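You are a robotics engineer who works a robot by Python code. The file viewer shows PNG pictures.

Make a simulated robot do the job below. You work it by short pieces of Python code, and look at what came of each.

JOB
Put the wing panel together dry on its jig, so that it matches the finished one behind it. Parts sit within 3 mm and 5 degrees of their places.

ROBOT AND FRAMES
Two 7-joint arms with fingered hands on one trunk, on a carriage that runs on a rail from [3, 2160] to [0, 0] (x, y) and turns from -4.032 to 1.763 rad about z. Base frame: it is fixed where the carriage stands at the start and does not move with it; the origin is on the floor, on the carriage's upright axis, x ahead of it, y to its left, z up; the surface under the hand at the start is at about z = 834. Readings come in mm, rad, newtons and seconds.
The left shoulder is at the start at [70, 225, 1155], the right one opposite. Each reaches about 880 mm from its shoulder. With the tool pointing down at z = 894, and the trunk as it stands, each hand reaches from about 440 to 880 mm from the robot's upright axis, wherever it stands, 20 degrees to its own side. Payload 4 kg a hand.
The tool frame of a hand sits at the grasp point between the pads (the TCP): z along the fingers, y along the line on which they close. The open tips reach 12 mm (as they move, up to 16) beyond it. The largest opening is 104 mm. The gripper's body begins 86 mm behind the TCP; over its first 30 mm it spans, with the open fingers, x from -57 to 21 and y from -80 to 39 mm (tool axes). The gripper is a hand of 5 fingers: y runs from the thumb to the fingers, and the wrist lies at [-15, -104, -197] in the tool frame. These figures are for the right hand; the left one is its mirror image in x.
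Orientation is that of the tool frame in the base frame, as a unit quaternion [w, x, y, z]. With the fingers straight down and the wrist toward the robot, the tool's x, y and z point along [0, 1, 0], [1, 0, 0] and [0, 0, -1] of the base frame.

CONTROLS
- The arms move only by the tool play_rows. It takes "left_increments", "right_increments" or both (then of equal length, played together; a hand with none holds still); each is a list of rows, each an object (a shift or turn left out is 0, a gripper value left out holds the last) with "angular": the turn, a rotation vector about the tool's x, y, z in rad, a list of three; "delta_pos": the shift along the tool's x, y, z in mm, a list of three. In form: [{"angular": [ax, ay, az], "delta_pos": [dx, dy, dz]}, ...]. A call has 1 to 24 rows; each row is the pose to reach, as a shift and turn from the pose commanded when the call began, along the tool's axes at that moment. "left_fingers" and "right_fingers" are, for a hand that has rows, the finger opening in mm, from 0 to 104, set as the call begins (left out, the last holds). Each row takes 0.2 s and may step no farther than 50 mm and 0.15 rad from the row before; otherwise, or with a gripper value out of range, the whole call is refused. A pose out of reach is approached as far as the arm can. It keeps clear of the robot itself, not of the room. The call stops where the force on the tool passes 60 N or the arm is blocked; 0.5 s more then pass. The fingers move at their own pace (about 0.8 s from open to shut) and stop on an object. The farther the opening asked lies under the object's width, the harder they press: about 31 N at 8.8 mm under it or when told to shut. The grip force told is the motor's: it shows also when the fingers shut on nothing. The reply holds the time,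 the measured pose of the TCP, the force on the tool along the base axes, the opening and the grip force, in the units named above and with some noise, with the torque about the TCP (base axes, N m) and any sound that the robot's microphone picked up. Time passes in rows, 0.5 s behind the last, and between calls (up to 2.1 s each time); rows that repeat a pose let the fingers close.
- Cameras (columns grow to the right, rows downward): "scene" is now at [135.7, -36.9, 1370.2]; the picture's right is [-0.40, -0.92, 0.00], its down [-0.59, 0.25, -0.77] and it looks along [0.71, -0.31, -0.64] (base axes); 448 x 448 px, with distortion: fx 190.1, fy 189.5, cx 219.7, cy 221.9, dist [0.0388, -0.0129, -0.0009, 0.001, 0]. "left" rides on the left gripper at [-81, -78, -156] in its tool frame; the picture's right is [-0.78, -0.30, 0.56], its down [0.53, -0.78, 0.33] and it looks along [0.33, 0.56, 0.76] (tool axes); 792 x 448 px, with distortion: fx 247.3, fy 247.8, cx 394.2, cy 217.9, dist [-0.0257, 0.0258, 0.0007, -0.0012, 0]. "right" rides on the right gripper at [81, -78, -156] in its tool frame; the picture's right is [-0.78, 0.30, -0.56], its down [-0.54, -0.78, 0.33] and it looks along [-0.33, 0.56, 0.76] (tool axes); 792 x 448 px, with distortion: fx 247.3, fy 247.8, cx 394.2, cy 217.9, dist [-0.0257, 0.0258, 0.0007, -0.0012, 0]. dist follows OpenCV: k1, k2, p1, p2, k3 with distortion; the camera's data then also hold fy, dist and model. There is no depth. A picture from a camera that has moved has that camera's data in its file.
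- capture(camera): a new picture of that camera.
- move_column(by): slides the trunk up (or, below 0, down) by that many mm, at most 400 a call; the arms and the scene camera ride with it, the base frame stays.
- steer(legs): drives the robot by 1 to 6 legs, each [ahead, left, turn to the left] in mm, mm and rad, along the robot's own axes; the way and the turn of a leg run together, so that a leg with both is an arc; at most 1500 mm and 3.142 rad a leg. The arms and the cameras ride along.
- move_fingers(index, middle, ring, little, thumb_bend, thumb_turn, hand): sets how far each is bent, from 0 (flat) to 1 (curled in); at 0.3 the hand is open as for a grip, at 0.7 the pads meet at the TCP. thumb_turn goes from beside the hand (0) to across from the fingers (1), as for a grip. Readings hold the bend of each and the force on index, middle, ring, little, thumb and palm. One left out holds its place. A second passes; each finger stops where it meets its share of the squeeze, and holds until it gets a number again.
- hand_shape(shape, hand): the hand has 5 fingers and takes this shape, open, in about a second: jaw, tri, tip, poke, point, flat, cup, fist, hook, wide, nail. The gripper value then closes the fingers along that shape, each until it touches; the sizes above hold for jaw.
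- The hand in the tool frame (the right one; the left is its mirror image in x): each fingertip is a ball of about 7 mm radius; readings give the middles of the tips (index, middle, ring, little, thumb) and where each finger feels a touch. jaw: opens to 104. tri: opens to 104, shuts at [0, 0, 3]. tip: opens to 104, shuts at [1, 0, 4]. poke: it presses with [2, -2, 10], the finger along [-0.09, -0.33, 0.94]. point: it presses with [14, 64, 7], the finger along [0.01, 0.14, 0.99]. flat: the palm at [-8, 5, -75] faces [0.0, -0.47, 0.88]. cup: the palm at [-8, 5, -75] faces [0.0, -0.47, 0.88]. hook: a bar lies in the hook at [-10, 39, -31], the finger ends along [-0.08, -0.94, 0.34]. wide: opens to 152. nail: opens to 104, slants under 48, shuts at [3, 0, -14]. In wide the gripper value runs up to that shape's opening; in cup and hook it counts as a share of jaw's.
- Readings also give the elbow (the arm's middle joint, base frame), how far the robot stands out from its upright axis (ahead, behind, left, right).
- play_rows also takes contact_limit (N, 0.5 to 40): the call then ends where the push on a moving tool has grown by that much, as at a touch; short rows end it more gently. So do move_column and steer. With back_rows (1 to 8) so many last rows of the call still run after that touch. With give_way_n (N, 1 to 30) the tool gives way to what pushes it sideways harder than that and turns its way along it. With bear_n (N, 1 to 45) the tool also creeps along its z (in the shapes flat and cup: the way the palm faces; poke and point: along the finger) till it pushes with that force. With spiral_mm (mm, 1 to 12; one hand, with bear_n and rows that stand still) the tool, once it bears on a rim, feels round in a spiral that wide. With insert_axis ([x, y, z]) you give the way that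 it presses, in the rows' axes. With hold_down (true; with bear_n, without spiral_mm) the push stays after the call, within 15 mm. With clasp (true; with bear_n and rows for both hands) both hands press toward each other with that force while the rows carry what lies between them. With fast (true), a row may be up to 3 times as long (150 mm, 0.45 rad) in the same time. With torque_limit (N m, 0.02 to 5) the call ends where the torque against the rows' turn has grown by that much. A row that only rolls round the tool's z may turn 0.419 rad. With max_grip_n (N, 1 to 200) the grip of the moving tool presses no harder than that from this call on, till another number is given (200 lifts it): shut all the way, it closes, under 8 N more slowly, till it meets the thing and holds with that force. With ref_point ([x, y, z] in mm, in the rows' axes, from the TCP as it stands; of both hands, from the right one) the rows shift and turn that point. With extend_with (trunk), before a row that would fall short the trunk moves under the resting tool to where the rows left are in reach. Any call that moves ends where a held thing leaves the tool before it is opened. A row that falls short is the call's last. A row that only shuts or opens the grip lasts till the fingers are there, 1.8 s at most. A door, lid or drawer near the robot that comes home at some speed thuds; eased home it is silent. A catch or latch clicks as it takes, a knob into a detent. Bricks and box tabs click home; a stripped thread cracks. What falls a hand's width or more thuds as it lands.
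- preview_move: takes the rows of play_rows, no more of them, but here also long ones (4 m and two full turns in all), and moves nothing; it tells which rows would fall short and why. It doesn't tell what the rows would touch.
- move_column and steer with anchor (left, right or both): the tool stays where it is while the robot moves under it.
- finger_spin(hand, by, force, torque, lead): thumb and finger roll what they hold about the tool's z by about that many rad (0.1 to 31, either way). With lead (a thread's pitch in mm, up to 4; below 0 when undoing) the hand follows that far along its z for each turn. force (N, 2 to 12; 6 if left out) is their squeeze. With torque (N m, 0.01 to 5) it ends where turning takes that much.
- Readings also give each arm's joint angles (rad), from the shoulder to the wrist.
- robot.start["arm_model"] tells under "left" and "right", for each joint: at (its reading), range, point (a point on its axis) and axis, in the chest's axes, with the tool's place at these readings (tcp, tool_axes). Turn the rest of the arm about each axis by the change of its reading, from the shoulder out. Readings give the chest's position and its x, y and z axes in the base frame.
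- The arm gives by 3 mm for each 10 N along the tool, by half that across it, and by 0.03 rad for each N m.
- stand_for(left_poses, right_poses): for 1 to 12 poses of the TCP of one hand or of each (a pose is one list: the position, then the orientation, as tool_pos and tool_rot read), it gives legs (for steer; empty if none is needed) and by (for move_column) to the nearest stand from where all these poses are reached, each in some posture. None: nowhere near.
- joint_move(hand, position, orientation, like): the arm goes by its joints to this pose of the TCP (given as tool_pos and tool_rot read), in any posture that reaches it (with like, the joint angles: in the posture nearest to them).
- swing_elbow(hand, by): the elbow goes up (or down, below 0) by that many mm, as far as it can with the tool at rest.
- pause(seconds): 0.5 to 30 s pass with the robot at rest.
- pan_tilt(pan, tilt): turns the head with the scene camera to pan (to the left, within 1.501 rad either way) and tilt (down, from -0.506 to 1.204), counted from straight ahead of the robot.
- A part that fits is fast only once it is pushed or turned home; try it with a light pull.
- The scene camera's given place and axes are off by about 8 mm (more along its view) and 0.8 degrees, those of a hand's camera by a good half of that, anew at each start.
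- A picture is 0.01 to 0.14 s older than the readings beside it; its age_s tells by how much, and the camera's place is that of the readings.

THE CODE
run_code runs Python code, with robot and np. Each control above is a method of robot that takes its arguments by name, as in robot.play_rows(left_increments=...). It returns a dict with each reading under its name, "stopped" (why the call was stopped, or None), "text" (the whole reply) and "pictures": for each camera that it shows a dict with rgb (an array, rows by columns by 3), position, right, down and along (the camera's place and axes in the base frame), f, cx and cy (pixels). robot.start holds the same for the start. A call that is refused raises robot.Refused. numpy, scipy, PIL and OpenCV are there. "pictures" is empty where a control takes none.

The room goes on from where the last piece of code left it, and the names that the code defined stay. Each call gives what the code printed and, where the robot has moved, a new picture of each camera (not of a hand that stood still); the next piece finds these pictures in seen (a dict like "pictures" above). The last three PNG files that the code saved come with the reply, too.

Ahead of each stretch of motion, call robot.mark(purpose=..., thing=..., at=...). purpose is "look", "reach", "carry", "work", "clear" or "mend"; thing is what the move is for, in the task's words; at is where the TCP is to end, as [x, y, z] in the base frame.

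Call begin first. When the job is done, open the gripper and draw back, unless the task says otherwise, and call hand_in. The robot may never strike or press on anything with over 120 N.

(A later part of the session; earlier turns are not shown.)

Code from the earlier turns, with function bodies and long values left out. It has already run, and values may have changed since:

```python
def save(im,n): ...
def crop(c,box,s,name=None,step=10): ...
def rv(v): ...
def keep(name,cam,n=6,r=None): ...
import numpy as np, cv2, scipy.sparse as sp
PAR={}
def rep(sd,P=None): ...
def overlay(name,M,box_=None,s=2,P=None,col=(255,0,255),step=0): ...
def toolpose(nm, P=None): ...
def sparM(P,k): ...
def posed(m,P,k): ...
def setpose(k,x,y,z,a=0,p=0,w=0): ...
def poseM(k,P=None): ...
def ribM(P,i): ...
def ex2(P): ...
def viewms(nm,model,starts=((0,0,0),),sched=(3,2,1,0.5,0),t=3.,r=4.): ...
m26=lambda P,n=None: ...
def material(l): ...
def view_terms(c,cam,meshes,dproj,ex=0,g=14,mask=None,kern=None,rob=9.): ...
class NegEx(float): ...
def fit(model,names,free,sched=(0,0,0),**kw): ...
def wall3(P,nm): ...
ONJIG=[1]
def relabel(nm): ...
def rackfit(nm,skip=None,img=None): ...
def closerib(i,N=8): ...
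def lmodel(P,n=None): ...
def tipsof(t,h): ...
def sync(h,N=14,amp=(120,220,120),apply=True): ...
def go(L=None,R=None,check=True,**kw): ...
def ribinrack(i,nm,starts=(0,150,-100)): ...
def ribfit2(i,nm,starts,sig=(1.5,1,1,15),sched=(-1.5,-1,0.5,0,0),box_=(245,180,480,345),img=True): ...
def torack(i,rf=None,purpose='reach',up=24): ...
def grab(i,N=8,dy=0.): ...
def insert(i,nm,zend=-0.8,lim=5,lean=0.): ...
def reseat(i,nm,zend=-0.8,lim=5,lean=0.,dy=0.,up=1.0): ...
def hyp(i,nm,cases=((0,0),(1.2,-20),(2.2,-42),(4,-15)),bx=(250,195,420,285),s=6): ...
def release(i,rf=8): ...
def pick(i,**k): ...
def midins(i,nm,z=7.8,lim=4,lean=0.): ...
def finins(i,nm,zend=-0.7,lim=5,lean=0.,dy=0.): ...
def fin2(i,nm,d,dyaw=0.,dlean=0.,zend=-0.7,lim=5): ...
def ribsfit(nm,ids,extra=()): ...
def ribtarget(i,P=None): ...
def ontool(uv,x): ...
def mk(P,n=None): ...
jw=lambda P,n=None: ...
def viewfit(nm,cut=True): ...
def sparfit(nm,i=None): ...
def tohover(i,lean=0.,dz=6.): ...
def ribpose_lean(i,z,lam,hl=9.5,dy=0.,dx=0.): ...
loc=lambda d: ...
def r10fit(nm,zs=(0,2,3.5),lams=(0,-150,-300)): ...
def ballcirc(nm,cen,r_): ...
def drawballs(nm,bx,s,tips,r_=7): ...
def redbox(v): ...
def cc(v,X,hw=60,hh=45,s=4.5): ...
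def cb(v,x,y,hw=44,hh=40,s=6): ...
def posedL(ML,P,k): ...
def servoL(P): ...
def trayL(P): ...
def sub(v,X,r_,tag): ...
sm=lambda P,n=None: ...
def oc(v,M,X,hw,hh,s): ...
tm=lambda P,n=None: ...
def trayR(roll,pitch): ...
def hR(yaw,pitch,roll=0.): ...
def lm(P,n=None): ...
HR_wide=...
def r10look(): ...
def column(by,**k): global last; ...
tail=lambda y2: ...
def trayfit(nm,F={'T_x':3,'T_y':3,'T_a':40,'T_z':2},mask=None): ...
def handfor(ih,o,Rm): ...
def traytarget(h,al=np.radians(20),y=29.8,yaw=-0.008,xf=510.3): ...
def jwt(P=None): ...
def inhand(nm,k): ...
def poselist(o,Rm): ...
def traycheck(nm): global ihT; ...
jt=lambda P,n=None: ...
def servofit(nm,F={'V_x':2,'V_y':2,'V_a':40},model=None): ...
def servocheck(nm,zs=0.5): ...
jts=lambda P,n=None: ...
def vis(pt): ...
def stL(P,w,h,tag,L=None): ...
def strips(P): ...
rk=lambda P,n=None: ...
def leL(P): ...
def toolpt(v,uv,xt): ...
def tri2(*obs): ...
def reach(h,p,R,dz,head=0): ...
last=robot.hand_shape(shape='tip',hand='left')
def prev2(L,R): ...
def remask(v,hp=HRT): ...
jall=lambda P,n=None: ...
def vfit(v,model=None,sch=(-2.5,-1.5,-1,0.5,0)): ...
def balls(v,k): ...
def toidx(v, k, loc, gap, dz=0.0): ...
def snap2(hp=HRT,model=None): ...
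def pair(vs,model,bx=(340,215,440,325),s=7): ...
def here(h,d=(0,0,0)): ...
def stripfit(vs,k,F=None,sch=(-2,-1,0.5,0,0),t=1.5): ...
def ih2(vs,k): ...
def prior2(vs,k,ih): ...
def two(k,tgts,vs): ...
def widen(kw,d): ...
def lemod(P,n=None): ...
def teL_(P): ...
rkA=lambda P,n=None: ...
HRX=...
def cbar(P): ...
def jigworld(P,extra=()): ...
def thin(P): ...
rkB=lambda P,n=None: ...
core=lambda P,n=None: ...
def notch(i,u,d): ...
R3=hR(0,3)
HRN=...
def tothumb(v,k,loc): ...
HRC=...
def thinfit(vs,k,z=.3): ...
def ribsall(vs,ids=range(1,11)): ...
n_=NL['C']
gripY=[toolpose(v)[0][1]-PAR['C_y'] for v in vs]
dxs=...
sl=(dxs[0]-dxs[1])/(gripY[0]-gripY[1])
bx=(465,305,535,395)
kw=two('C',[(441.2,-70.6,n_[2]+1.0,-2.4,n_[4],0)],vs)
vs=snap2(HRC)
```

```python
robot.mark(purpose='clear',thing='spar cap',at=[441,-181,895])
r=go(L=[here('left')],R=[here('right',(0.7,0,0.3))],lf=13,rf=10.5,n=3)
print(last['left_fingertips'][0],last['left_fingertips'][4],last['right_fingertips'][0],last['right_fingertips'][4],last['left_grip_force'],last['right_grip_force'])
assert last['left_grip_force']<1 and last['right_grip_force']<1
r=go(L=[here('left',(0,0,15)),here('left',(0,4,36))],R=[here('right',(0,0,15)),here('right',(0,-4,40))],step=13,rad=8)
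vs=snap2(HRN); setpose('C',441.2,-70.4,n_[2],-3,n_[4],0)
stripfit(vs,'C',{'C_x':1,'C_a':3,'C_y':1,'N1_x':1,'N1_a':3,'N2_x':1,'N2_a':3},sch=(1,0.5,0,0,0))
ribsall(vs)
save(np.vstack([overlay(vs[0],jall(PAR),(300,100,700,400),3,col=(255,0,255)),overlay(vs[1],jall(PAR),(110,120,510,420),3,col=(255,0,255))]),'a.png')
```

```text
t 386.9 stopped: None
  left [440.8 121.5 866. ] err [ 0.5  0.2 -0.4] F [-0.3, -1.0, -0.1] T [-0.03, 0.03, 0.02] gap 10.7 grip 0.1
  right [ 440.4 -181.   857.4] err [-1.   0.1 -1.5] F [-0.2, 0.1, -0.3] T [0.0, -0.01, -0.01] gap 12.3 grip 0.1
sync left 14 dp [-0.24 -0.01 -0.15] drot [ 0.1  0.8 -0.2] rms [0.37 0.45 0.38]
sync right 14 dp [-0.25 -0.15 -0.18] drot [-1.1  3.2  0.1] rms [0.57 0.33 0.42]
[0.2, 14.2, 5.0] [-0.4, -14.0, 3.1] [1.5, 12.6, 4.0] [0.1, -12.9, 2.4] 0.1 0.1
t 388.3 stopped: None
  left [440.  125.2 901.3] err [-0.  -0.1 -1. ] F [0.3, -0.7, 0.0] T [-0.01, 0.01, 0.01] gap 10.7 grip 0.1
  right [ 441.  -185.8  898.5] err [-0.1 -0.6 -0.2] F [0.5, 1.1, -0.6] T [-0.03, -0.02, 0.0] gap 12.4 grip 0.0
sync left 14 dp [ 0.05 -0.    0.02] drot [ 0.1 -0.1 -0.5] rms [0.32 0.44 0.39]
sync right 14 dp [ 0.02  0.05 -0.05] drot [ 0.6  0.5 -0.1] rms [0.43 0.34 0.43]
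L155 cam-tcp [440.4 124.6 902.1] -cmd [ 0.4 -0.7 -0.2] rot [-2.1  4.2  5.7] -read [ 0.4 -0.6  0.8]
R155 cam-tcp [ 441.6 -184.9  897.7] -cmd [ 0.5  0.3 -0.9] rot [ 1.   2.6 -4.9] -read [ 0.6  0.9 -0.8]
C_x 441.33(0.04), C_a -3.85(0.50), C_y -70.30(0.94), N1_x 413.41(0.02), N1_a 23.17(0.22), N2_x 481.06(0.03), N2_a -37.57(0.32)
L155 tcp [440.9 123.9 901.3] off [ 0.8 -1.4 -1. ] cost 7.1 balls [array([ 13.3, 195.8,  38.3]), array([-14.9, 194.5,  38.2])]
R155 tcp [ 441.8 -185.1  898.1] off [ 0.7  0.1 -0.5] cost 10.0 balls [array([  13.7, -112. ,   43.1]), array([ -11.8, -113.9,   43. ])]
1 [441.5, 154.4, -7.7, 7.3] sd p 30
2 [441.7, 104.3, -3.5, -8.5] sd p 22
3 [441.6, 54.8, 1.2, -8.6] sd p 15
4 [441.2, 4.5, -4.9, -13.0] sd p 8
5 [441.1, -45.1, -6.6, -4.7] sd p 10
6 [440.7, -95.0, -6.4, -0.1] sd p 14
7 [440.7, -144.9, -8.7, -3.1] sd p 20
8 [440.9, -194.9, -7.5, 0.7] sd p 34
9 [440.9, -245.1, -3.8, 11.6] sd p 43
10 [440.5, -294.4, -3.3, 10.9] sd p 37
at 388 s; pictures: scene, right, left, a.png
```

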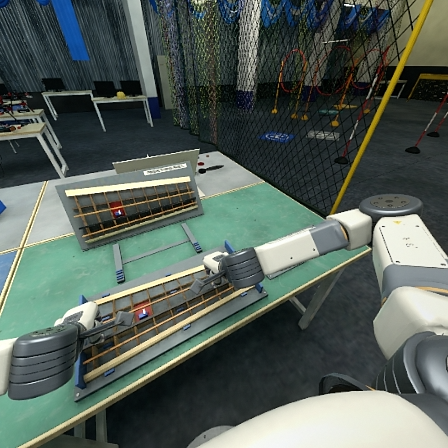

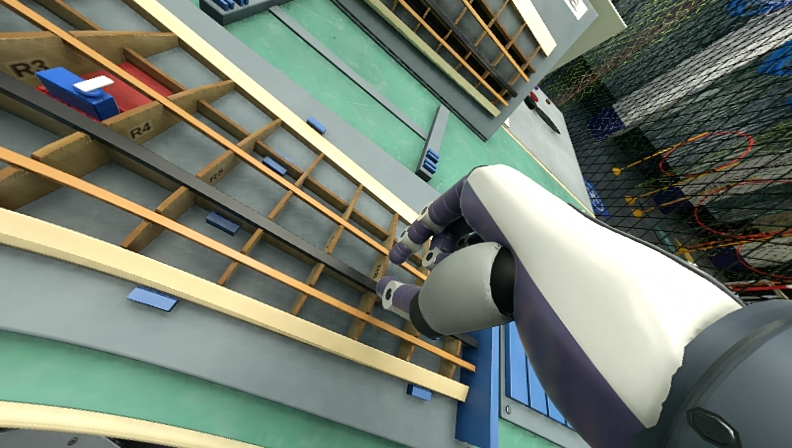

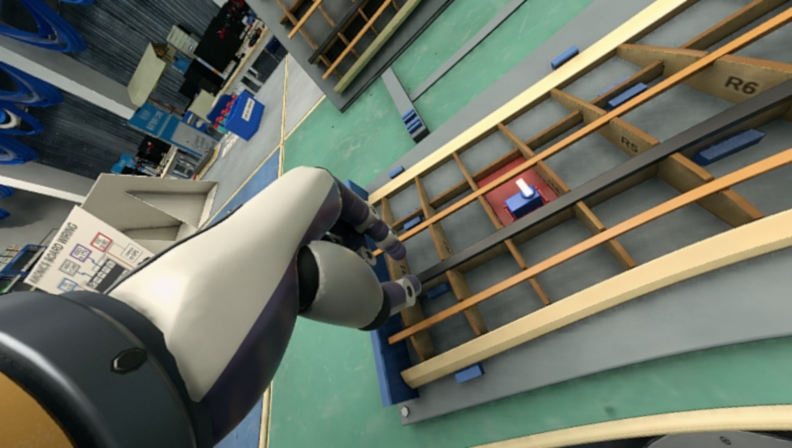

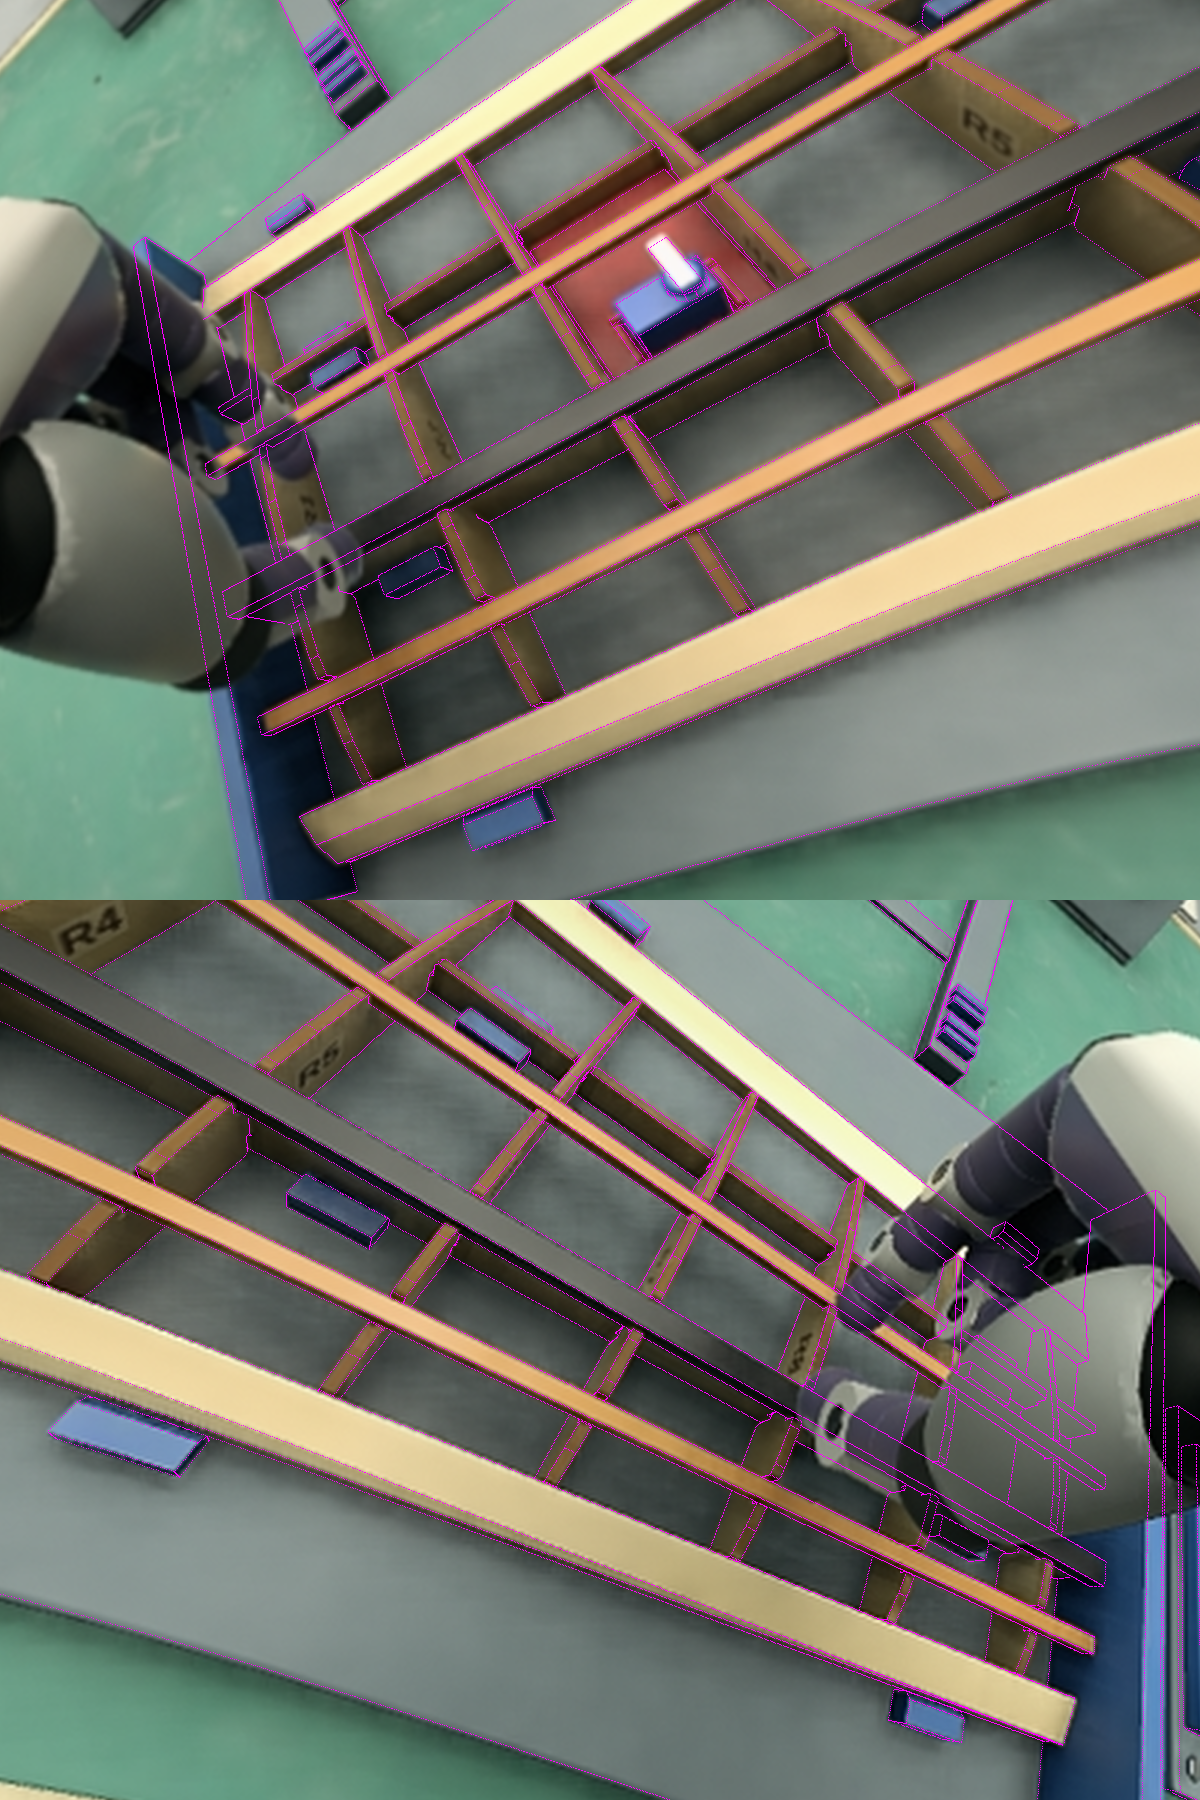

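```python
def wing(P): return posed(sparM(P,1),P,'S1')+posed(sparM(P,2),P,'S2')+sum([posed(ribM(P,i),P,'B%d'%i) for i in ONJIG],[])+posed(leL(P),P,'LE')+strips(P)+posedL(trayL(P),P,'T')+sm(P)
def pt(k,l): p,R=poseM(k); return p+R@np.array(l,float)
src=np.array([pt('TE',(24,-PAR['EL']+2.2,2)),pt('TE',(0,-PAR['EL'],6.3)),pt('N1',(0,-249,4.7)),pt('C',(0,-249,5.7)),pt('N2',(0,-249,4.7))])
dst=np.array([[969.,-320.7,999.9],[952.9,-320.7,981.6],[889.9,-319.8,896.2],[895.1,-318.3,916.8],[916.5,-319.9,941.6]])
Rs=rv([0,-np.radians(62.7),0]); O=np.array([441.,-70.7,832.7]); t0=(dst-(src-O)@Rs.T).mean(0); print(t0,(dst-(src-O)@Rs.T-t0).round(1))
PAR.update(W_x=t0[0],W_y=t0[1],W_z=t0[2],W_a=0.,W_p=0.,W_w=0.)
W0=[m.tf(None,-O) for m in wing(PAR)]; W0=[m.tf(Rs,None) for m in W0]
samp=lambda P,n=None: posedL(W0,P,'W')
vv=['L127','R127','L142','R142']
sd=fit(samp,vv,{'W_x':3,'W_y':3,'W_z':3,'W_a':10,'W_p':10,'W_w':20},sched=(-4,-3,-2,-1,0.5,0),neff=300,verbose=False,g=20); rep(sd)
save(overlay('L127',samp(PAR),(60,0,640,220),2.4,col=(0,255,255)),'a.png'); save(overlay('R127',samp(PAR),(150,0,700,220),2.4,col=(0,255,255)),'b.png'); save(overlay('L127',samp(PAR),(250,40,390,170),8,col=(0,255,255)),'c.png')
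```

```text
[918.406 -70.972 905.307] [[ 2.7 -0.6 -2.5]
 [ 1.5 -0.6 -1.3]
 [-1.7 -0.1  1.6]
 [-3.7  1.3  2.1]
 [ 1.2 -0.1  0.1]]
W_x 914.21(0.06), W_y -71.73(0.04), W_z 906.87(0.03), W_a 2.63(0.41), W_p 2.00(0.16), W_w 55.51(0.70)
at 388 s; pictures: a.png, b.png, c.png
```

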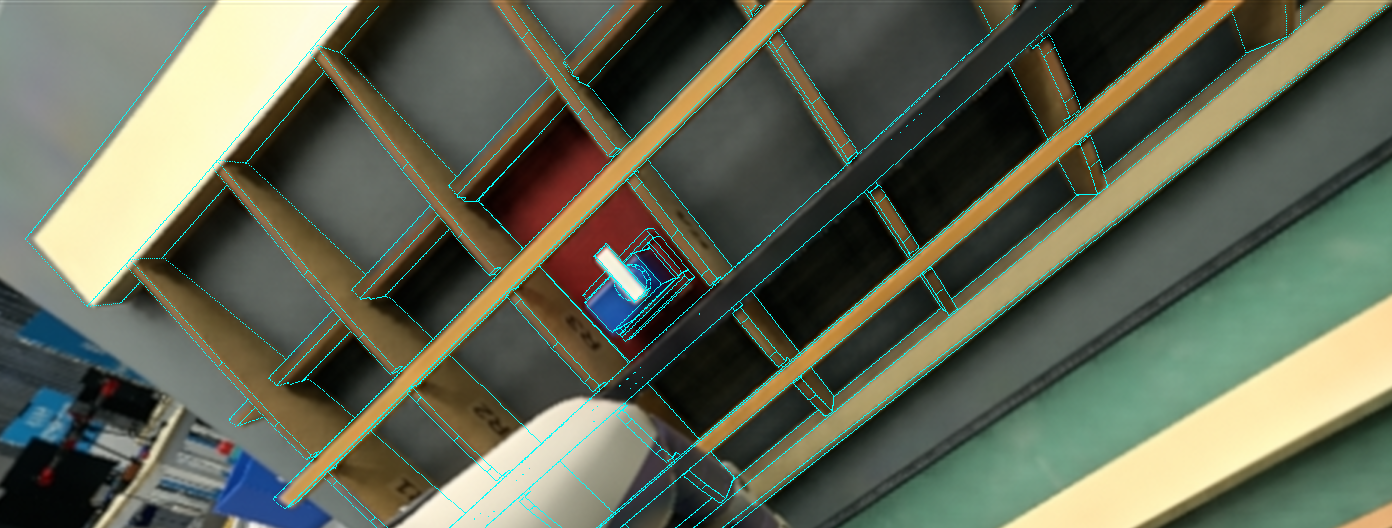

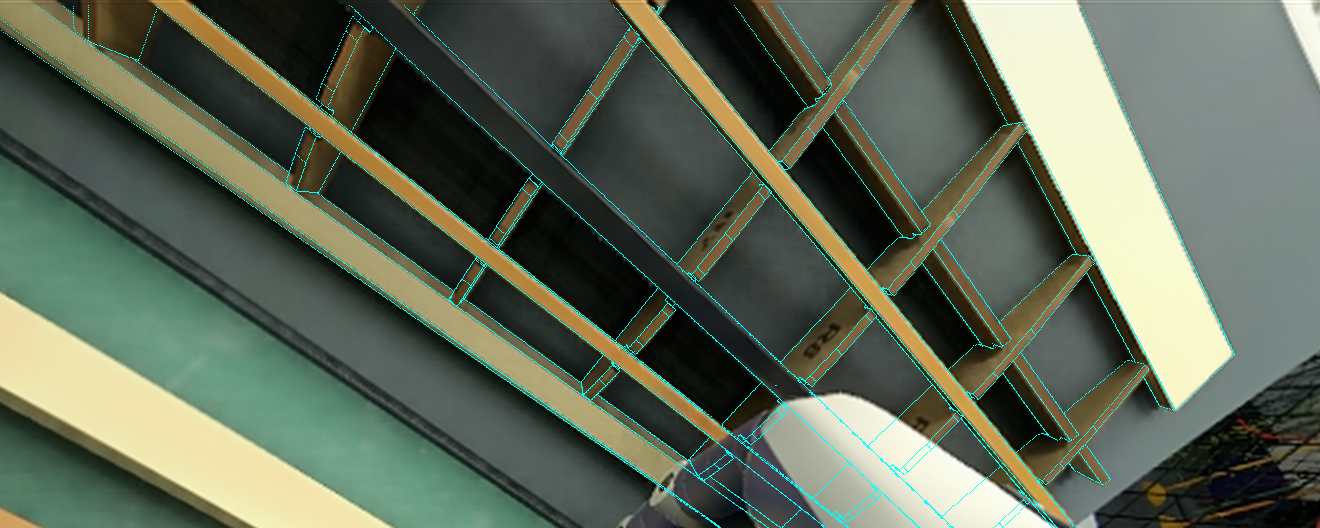

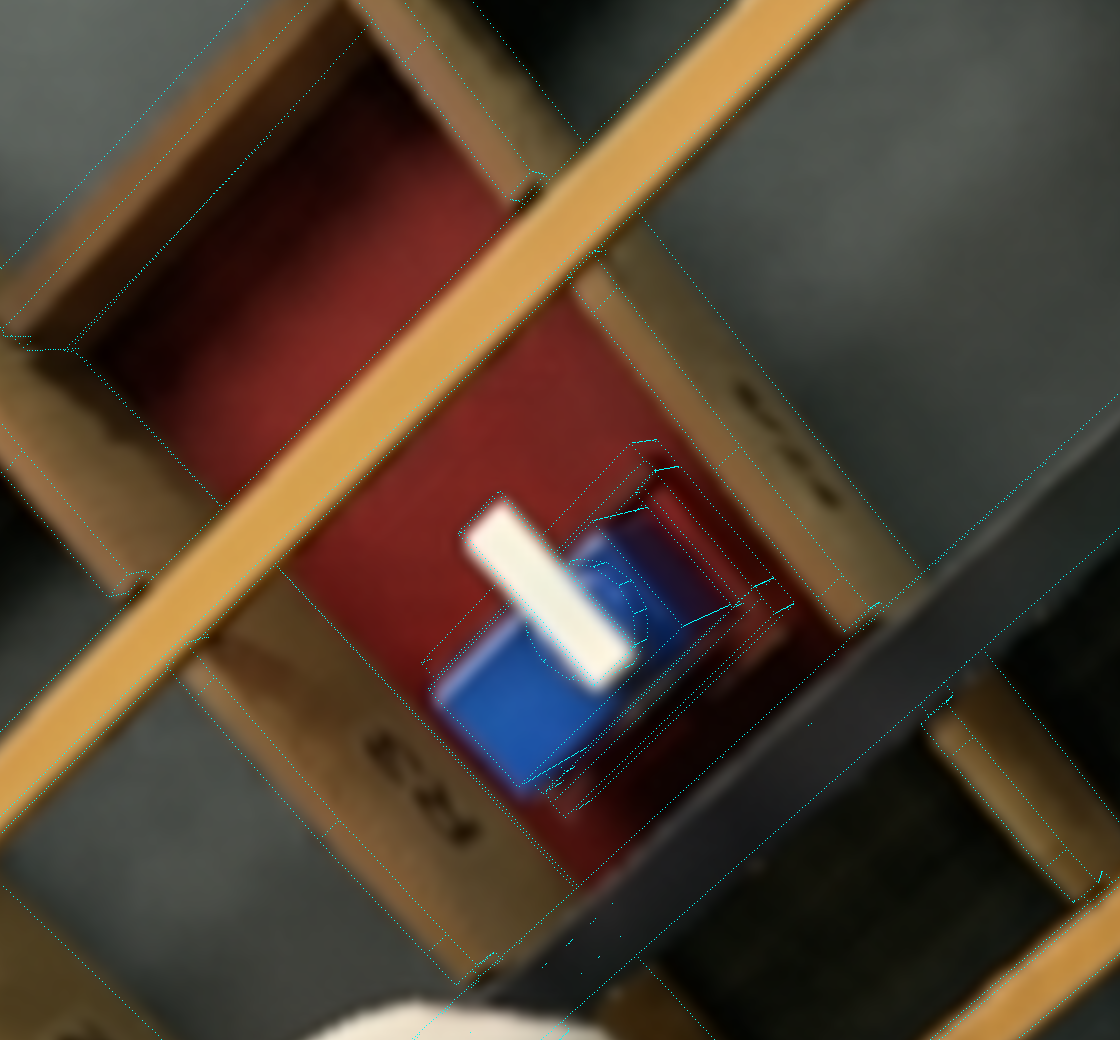

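```python
sd=fit(samp,vv,{'W_x':5,'W_y':5,'W_z':5,'W_a':20,'W_p':20,'W_w':60},sched=(-2,-1.5,-1,0.5,0,0,0),neff=300,verbose=False,g=20); rep(sd)
mine={k:PAR[k] for k in PAR if k.split('_')[0] in ('S1','S2','LE','TE','N1','N2','C','T','V')+tuple('B%d'%i for i in range(1,11)) and '_' in k}
def samp2(P,n=None):
    return posedL([m.tf(None,-O).tf(Rs,None) for m in wing(P)],P,'W')
F={'W_x':2,'W_y':2,'W_z':2,'W_a':5,'W_p':5,'W_w':30}
for k_ in ('S2','LE','TE','N1','N2','C'): F.update({k_+'_x':1.5,k_+'_a':2})
F.update({'T_x':1.5,'T_y':1.5,'V_x':1.5,'V_y':1.5,'V_a':40})
for j in range(1,11): F['B%d_y'%j]=1.
vv2=vv+['L135','R135','L128','R128']
sd=fit(samp2,vv2,F,sched=(-1.5,1,0.5,0,0),neff=400,verbose=False,g=20)
print({k:round(float(PAR[k]-mine[k]),1) for k in F if k in mine}); print([round(PAR['W_'+a],1) for a in 'xyzapw'])
save(overlay('L127',samp2(PAR),(60,0,640,220),2.4,col=(0,255,255)),'a.png'); save(overlay('L127',samp2(PAR),(250,40,390,170),7,col=(0,255,255)),'c.png')
PAR.update(mine)
```

```text
W_x 914.28(0.06), W_y -71.74(0.04), W_z 906.82(0.03), W_a 3.13(0.37), W_p 2.48(0.14), W_w 57.14(0.64)
{'S2_x': -0.5, 'S2_a': -1.1, 'LE_x': 0.0, 'LE_a': -3.0, 'TE_x': -0.1, 'TE_a': -2.2, 'N1_x': 0.0, 'N1_a': -2.4, 'N2_x': 0.2, 'N2_a': -0.7, 'C_x': -0.8, 'C_a': 0.5, 'T_x': 1.5, 'T_y': 0.6, 'V_x': 0.0, 'V_y': 0.4, 'V_a': -1.0, 'B1_y': 1.2, 'B2_y': 0.7, 'B3_y': -0.2, 'B4_y': 0.3, 'B5_y': -0.0, 'B6_y': -0.3, 'B7_y': -0.4, 'B8_y': -0.2, 'B9_y': 0.0, 'B10_y': -0.7}
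[914.7, -71.8, 906.4, 1.0, -1.5, 55.7]
at 388 s; pictures: a.png, c.png
```

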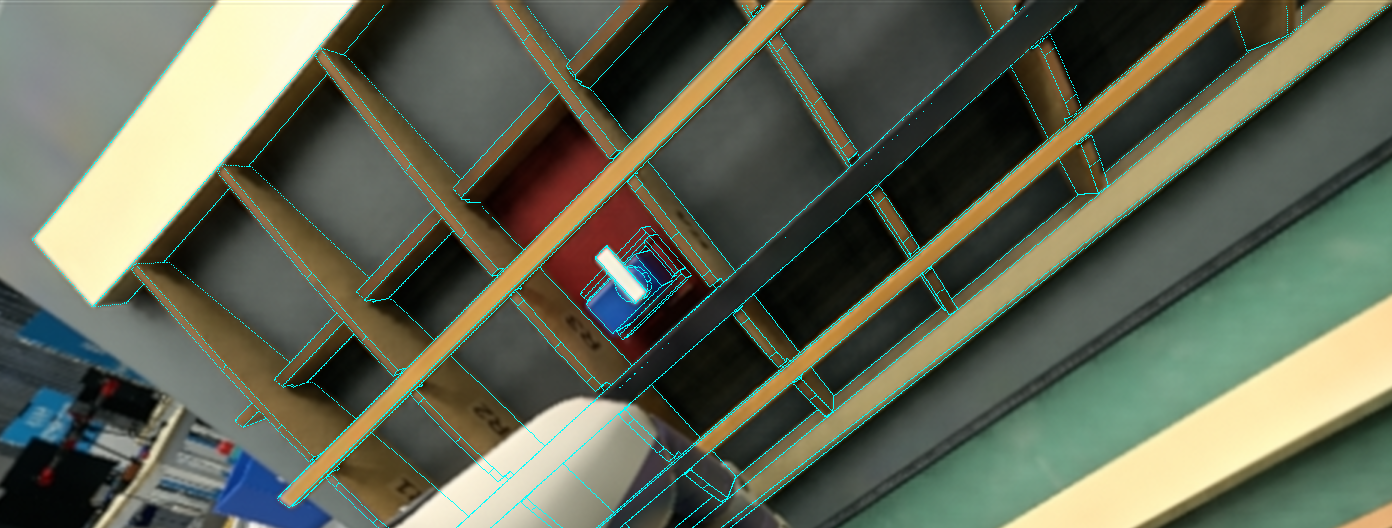

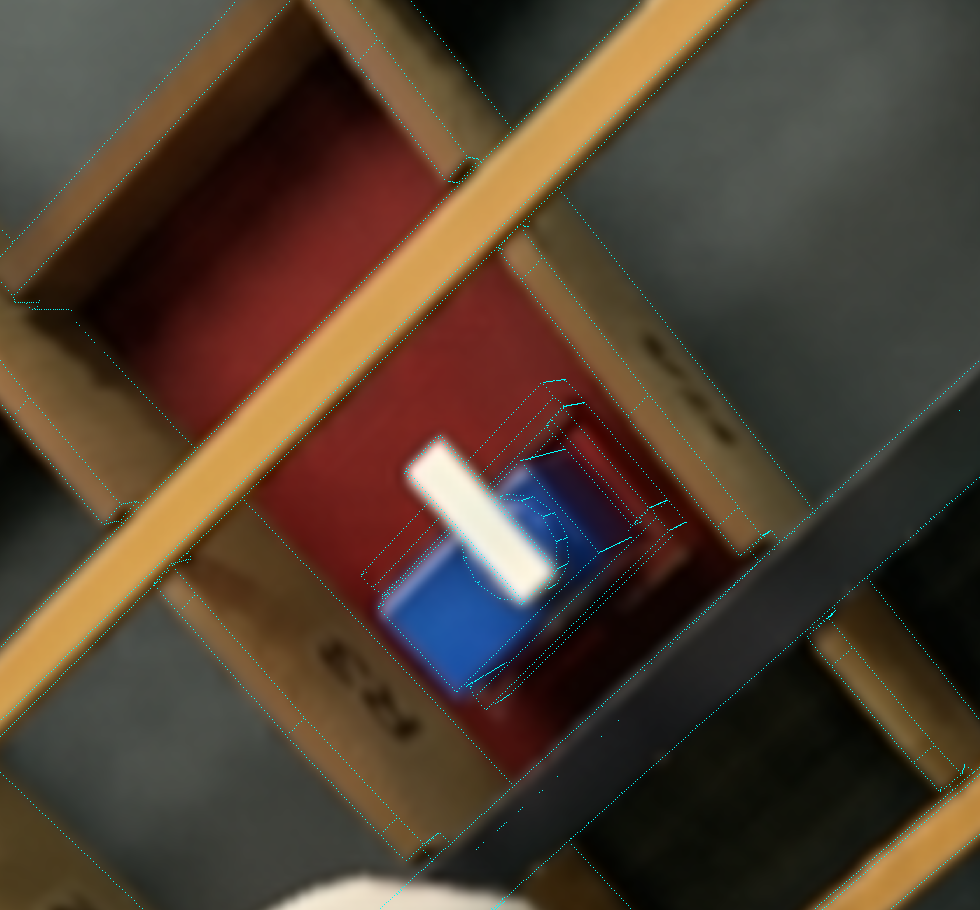

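```python
robot.mark(purpose='clear',thing='wing panel',at=[450,-420,1020])
r=go(L=[((450,210,950),R3)],R=[((450,-345,950),R3)],lf=30,rf=30,step=40)
vs=snap2(HRX)
for v in vs: vfit(v)
ribsall(vs,[1,2,3,4,7,8,9,10])
F={'LE_x':1,'LE_a':2,'LE_z':1,'LE_w':40,'LE_p':3,'TE_x':1,'TE_a':2,'TE_z':1,'TE_w':40,'TE_p':3,'C_x':1,'C_z':1,'C_p':3,'N1_x':1,'N1_z':1,'N1_p':3,'N2_x':1,'N2_z':1,'N2_p':3,'V_x':1,'V_y':1,'V_z':1,'V_a':40,'V_p':40,'V_w':40,'S1_y':1,'S2_y':1,'N2_y':1,'C_y':1,'N1_y':1,'TE_y':1,'LE_y':1}
sd=fit(jall,vs+['L155','R155'],F,sched=(0.5,0,0),neff=400,verbose=False,g=20); rep(sd)
save(np.vstack([overlay(vs[0],jall(PAR),(350,60,792,420),2.6,col=(255,0,255)),overlay(vs[1],jall(PAR),(0,60,442,420),2.6,col=(255,0,255))]),'a.png')
```

```text
t 390.0 stopped: None
  left [448.5 209.4 949.7] err [-1.5 -0.6 -0.3] F [-0.1, -0.3, 0.5] T [0.01, -0.01, -0.03] gap 26.0 grip 0.1
  right [ 450.9 -342.3  950.5] err [0.9 2.7 0.5] F [-0.3, -0.3, -0.2] T [-0.01, -0.01, 0.02] gap 31.1 grip 0.1
sync left 14 dp [-0.12 -0.15 -0.27] drot [-0.2 -0.8  0.4] rms [0.47 0.4  0.48]
sync right 14 dp [ 0.12 -0.05  0.32] drot [-0.4 -0.3 -0.4] rms [0.37 0.31 0.36]
L156 cam-tcp [449.8 209.1 949.7] -cmd [-0.1 -0.8 -0.1] rot [ 3.7 -3.9 -2.2] -read [ 1.3 -0.3 -0. ]
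R156 cam-tcp [ 451.3 -343.7  950.5] -cmd [1.2 1.4 0.2] rot [ 6.3 -1.4 -1.8] -read [ 0.4 -1.4 -0. ]
L156 corr [ 0.  -0.5 -0.7 -1.6  0.9  0.8] cost 7.4 tcp [449.7 208.4 948.7] off [-0.2 -1.5 -1. ]
R156 corr [-0.2  0.8 -0.4 -1.4  0.4  1.6] cost 9.3 tcp [ 451.2 -343.   950.2] off [ 1.1  2.1 -0.1]
1 [441.6, 154.4, -4.7, 1.5] sd p 19
2 [441.7, 104.4, -3.1, -9.7] sd p 19
3 [441.5, 54.9, 1.9, 0.3] sd p 18
4 [441.2, 5.0, -5.1, 1.8] sd p 15
7 [440.7, -145.2, -9.3, -17.0] sd p 12
8 [440.6, -195.1, -9.9, -9.8] sd p 19
9 [440.7, -245.1, -2.8, 8.2] sd p 23
10 [440.4, -294.4, -4.1, 3.3] sd p 29
LE_x 382.61(0.06), LE_a 38.95(0.21), LE_z 832.50(0.29), LE_w -15.86(4.73), LE_p -0.25(1.64), TE_x 548.39(0.17), TE_a -93.32(1.14), TE_z 832.99(0.21), TE_w 0.28(2.96), TE_p 0.27(1.43), C_x 441.29(0.16), C_z 854.56(0.42), C_p 22.82(0.98), N1_x 413.49(0.08), N1_z 851.71(0.31), N1_p 20.87(0.72), N2_x 481.00(0.12), N2_z 852.55(0.22), N2_p 20.37(0.47), V_x 461.80(0.32), V_y 30.11(0.26), V_z 835.77(0.14), V_a 11.05(9.78), V_p 13.98(10.29), V_w 10.29(13.16), S1_y -69.56(0.54), S2_y -70.00(0.22), N2_y -70.76(0.63), C_y -70.54(0.73), N1_y -70.95(0.47), TE_y -69.45(0.46), LE_y -71.18(0.29)
at 390 s; pictures: scene, right, left, a.png
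```

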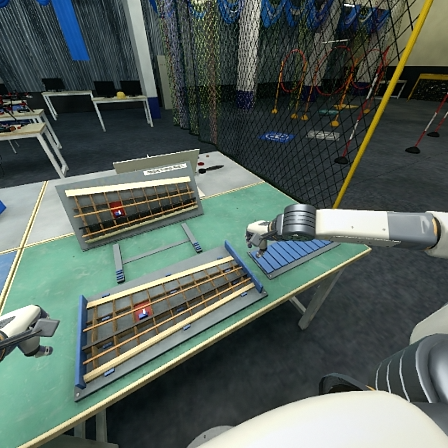

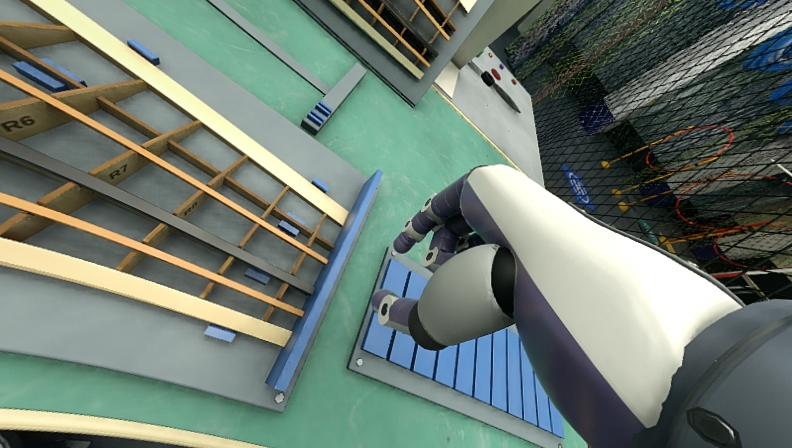

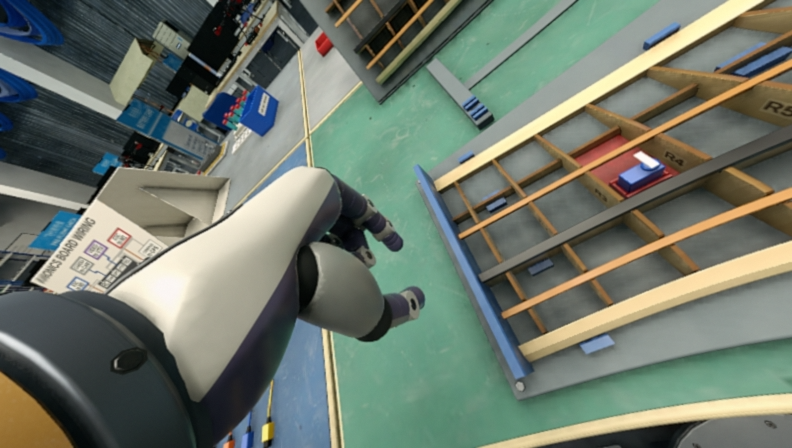

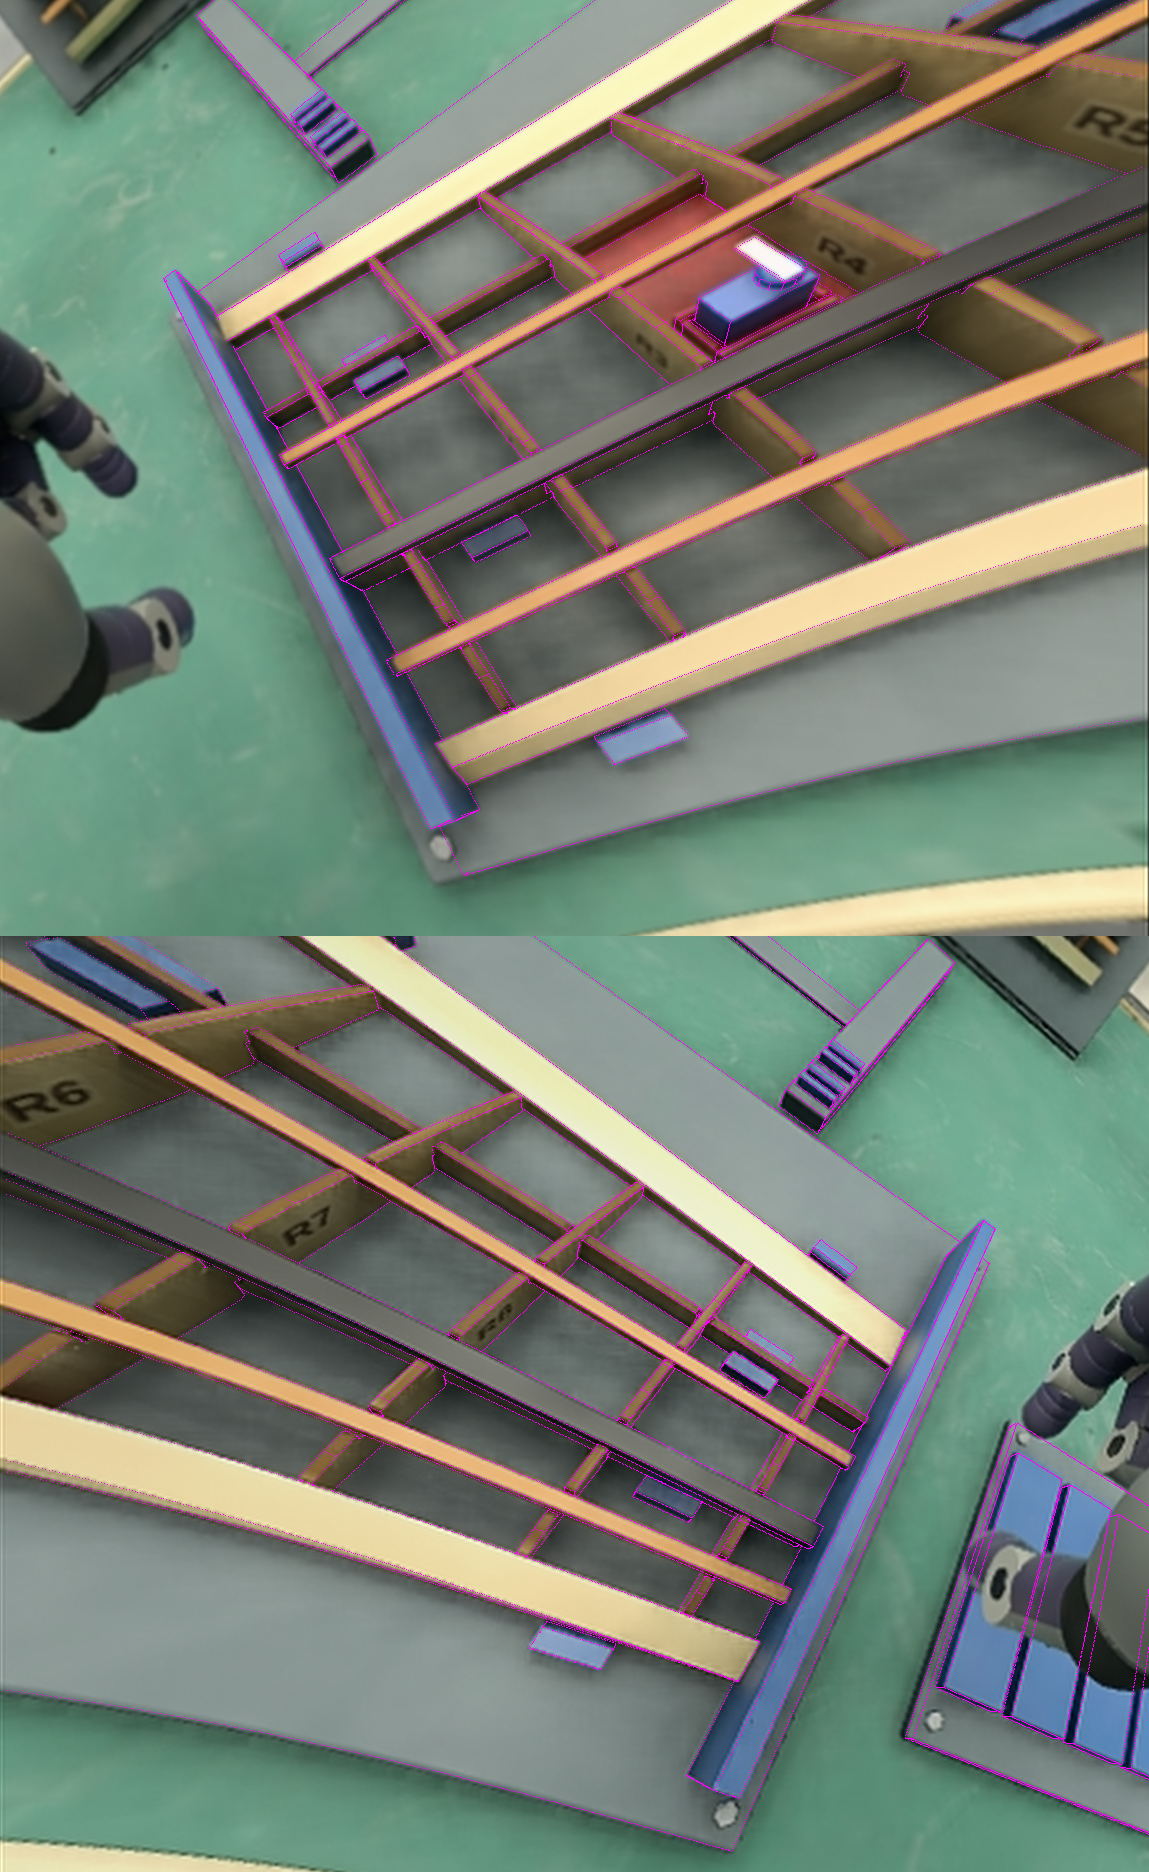

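```python
r=go(L=[((440,290,1020),R3)],R=[((440,-420,1020),R3)],lf=104,rf=104,step=40)
c=keep('Send','scene',5)
vs=snap2(HR_wide)
for v in vs: vfit(v)
save(np.hstack([overlay(vs[0],jall(PAR),(440,120,792,400),2,col=(255,0,255)),overlay(vs[1],jall(PAR),(0,120,352,400),2,col=(255,0,255))]),'a.png'); save(crop(c,(40,150,370,420),4),'b.png')
```

```text
t 391.2 stopped: None
  left [ 441.8  290.3 1019.4] err [ 1.8  0.3 -0.6] F [0.1, -0.6, 0.0] T [0.02, 0.02, -0.01] gap 91.4 grip 0.2
  right [ 439.3 -421.4 1018.9] err [-0.7 -1.4 -1.1] F [-0.1, -0.5, 0.2] T [0.02, 0.0, -0.01] gap 92.1 grip 0.1
sync left 14 dp [0.04 0.19 0.07] drot [0.1 0.  0.2] rms [0.46 0.45 0.44]
sync right 14 dp [ 0.02 -0.11 -0.43] drot [ 0.  -1.1  0.2] rms [0.52 0.34 0.47]
L157 cam-tcp [ 440.9  289.9 1017.8] -cmd [ 0.9 -0.3 -2.3] rot [ 4.2 -2.7 -0.6] -read [-0.9 -0.4 -1.6]
R157 cam-tcp [ 439.4 -419.9 1018.4] -cmd [-0.6  0.2 -1.1] rot [ 5.7 -1.3 -1.8] -read [ 0.1  1.5 -0.5]
L157 corr [-0.2 -1.1  1.  -1.1 -1.6 -0.1] cost 7.1 tcp [ 440.9  288.7 1018.8] off [ 0.9 -1.5 -1.3]
R157 corr [ 0.1 -0.1  0.6 -2.1  0.5  0.7] cost 9.3 tcp [ 439.5 -420.2 1019.1] off [-0.5 -0.1 -0.4]
at 415 s; pictures: scene, right, left, a.png, b.png
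```

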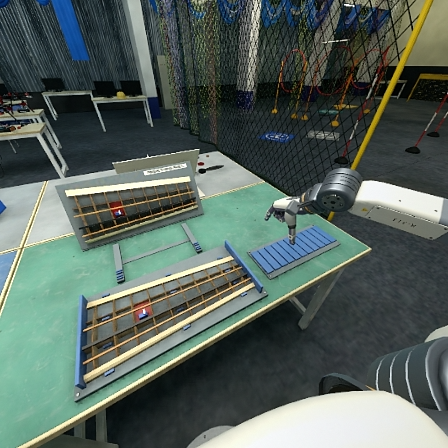

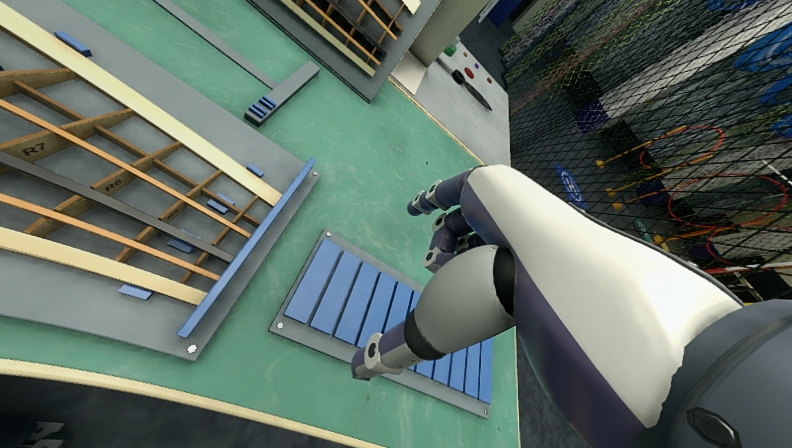

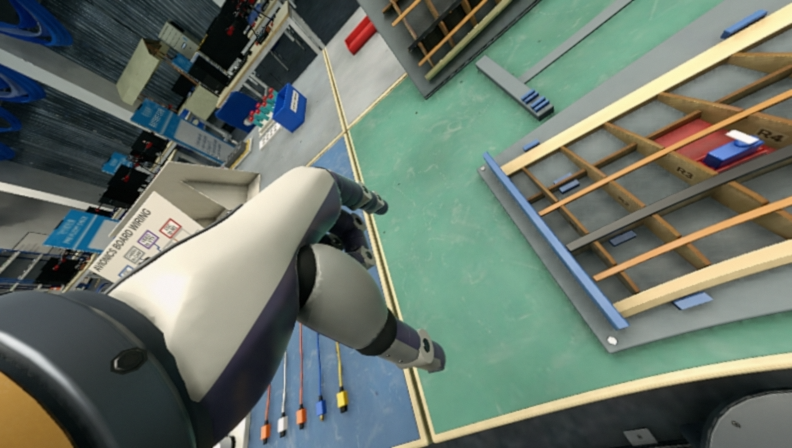

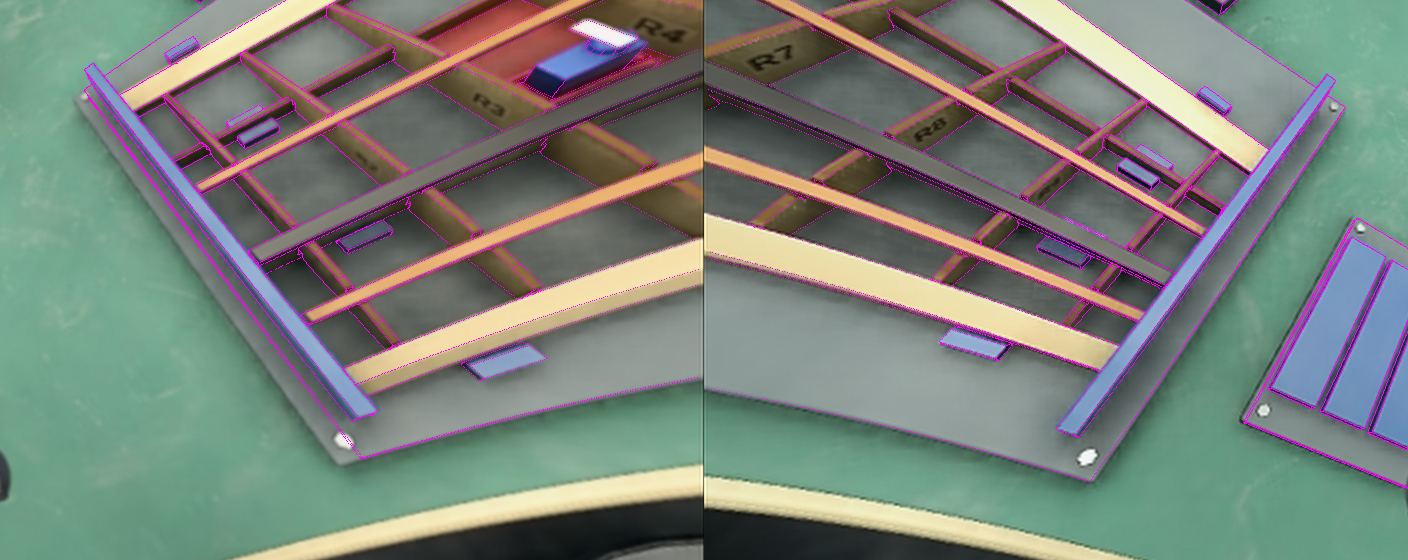

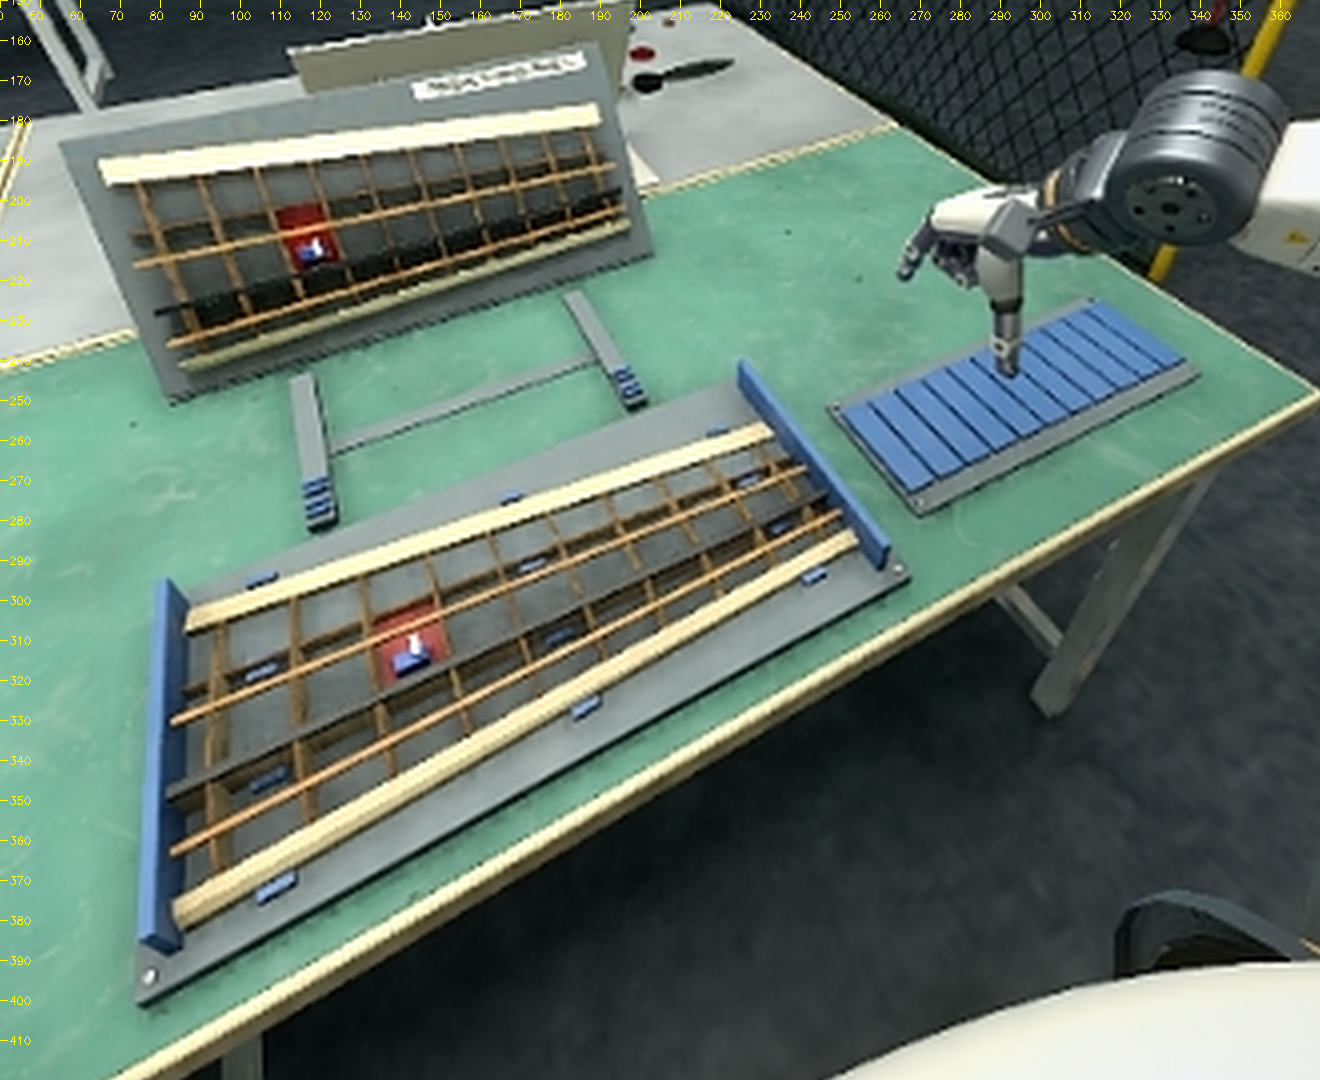

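Request:
hand_in()

```text
Handed in.
```

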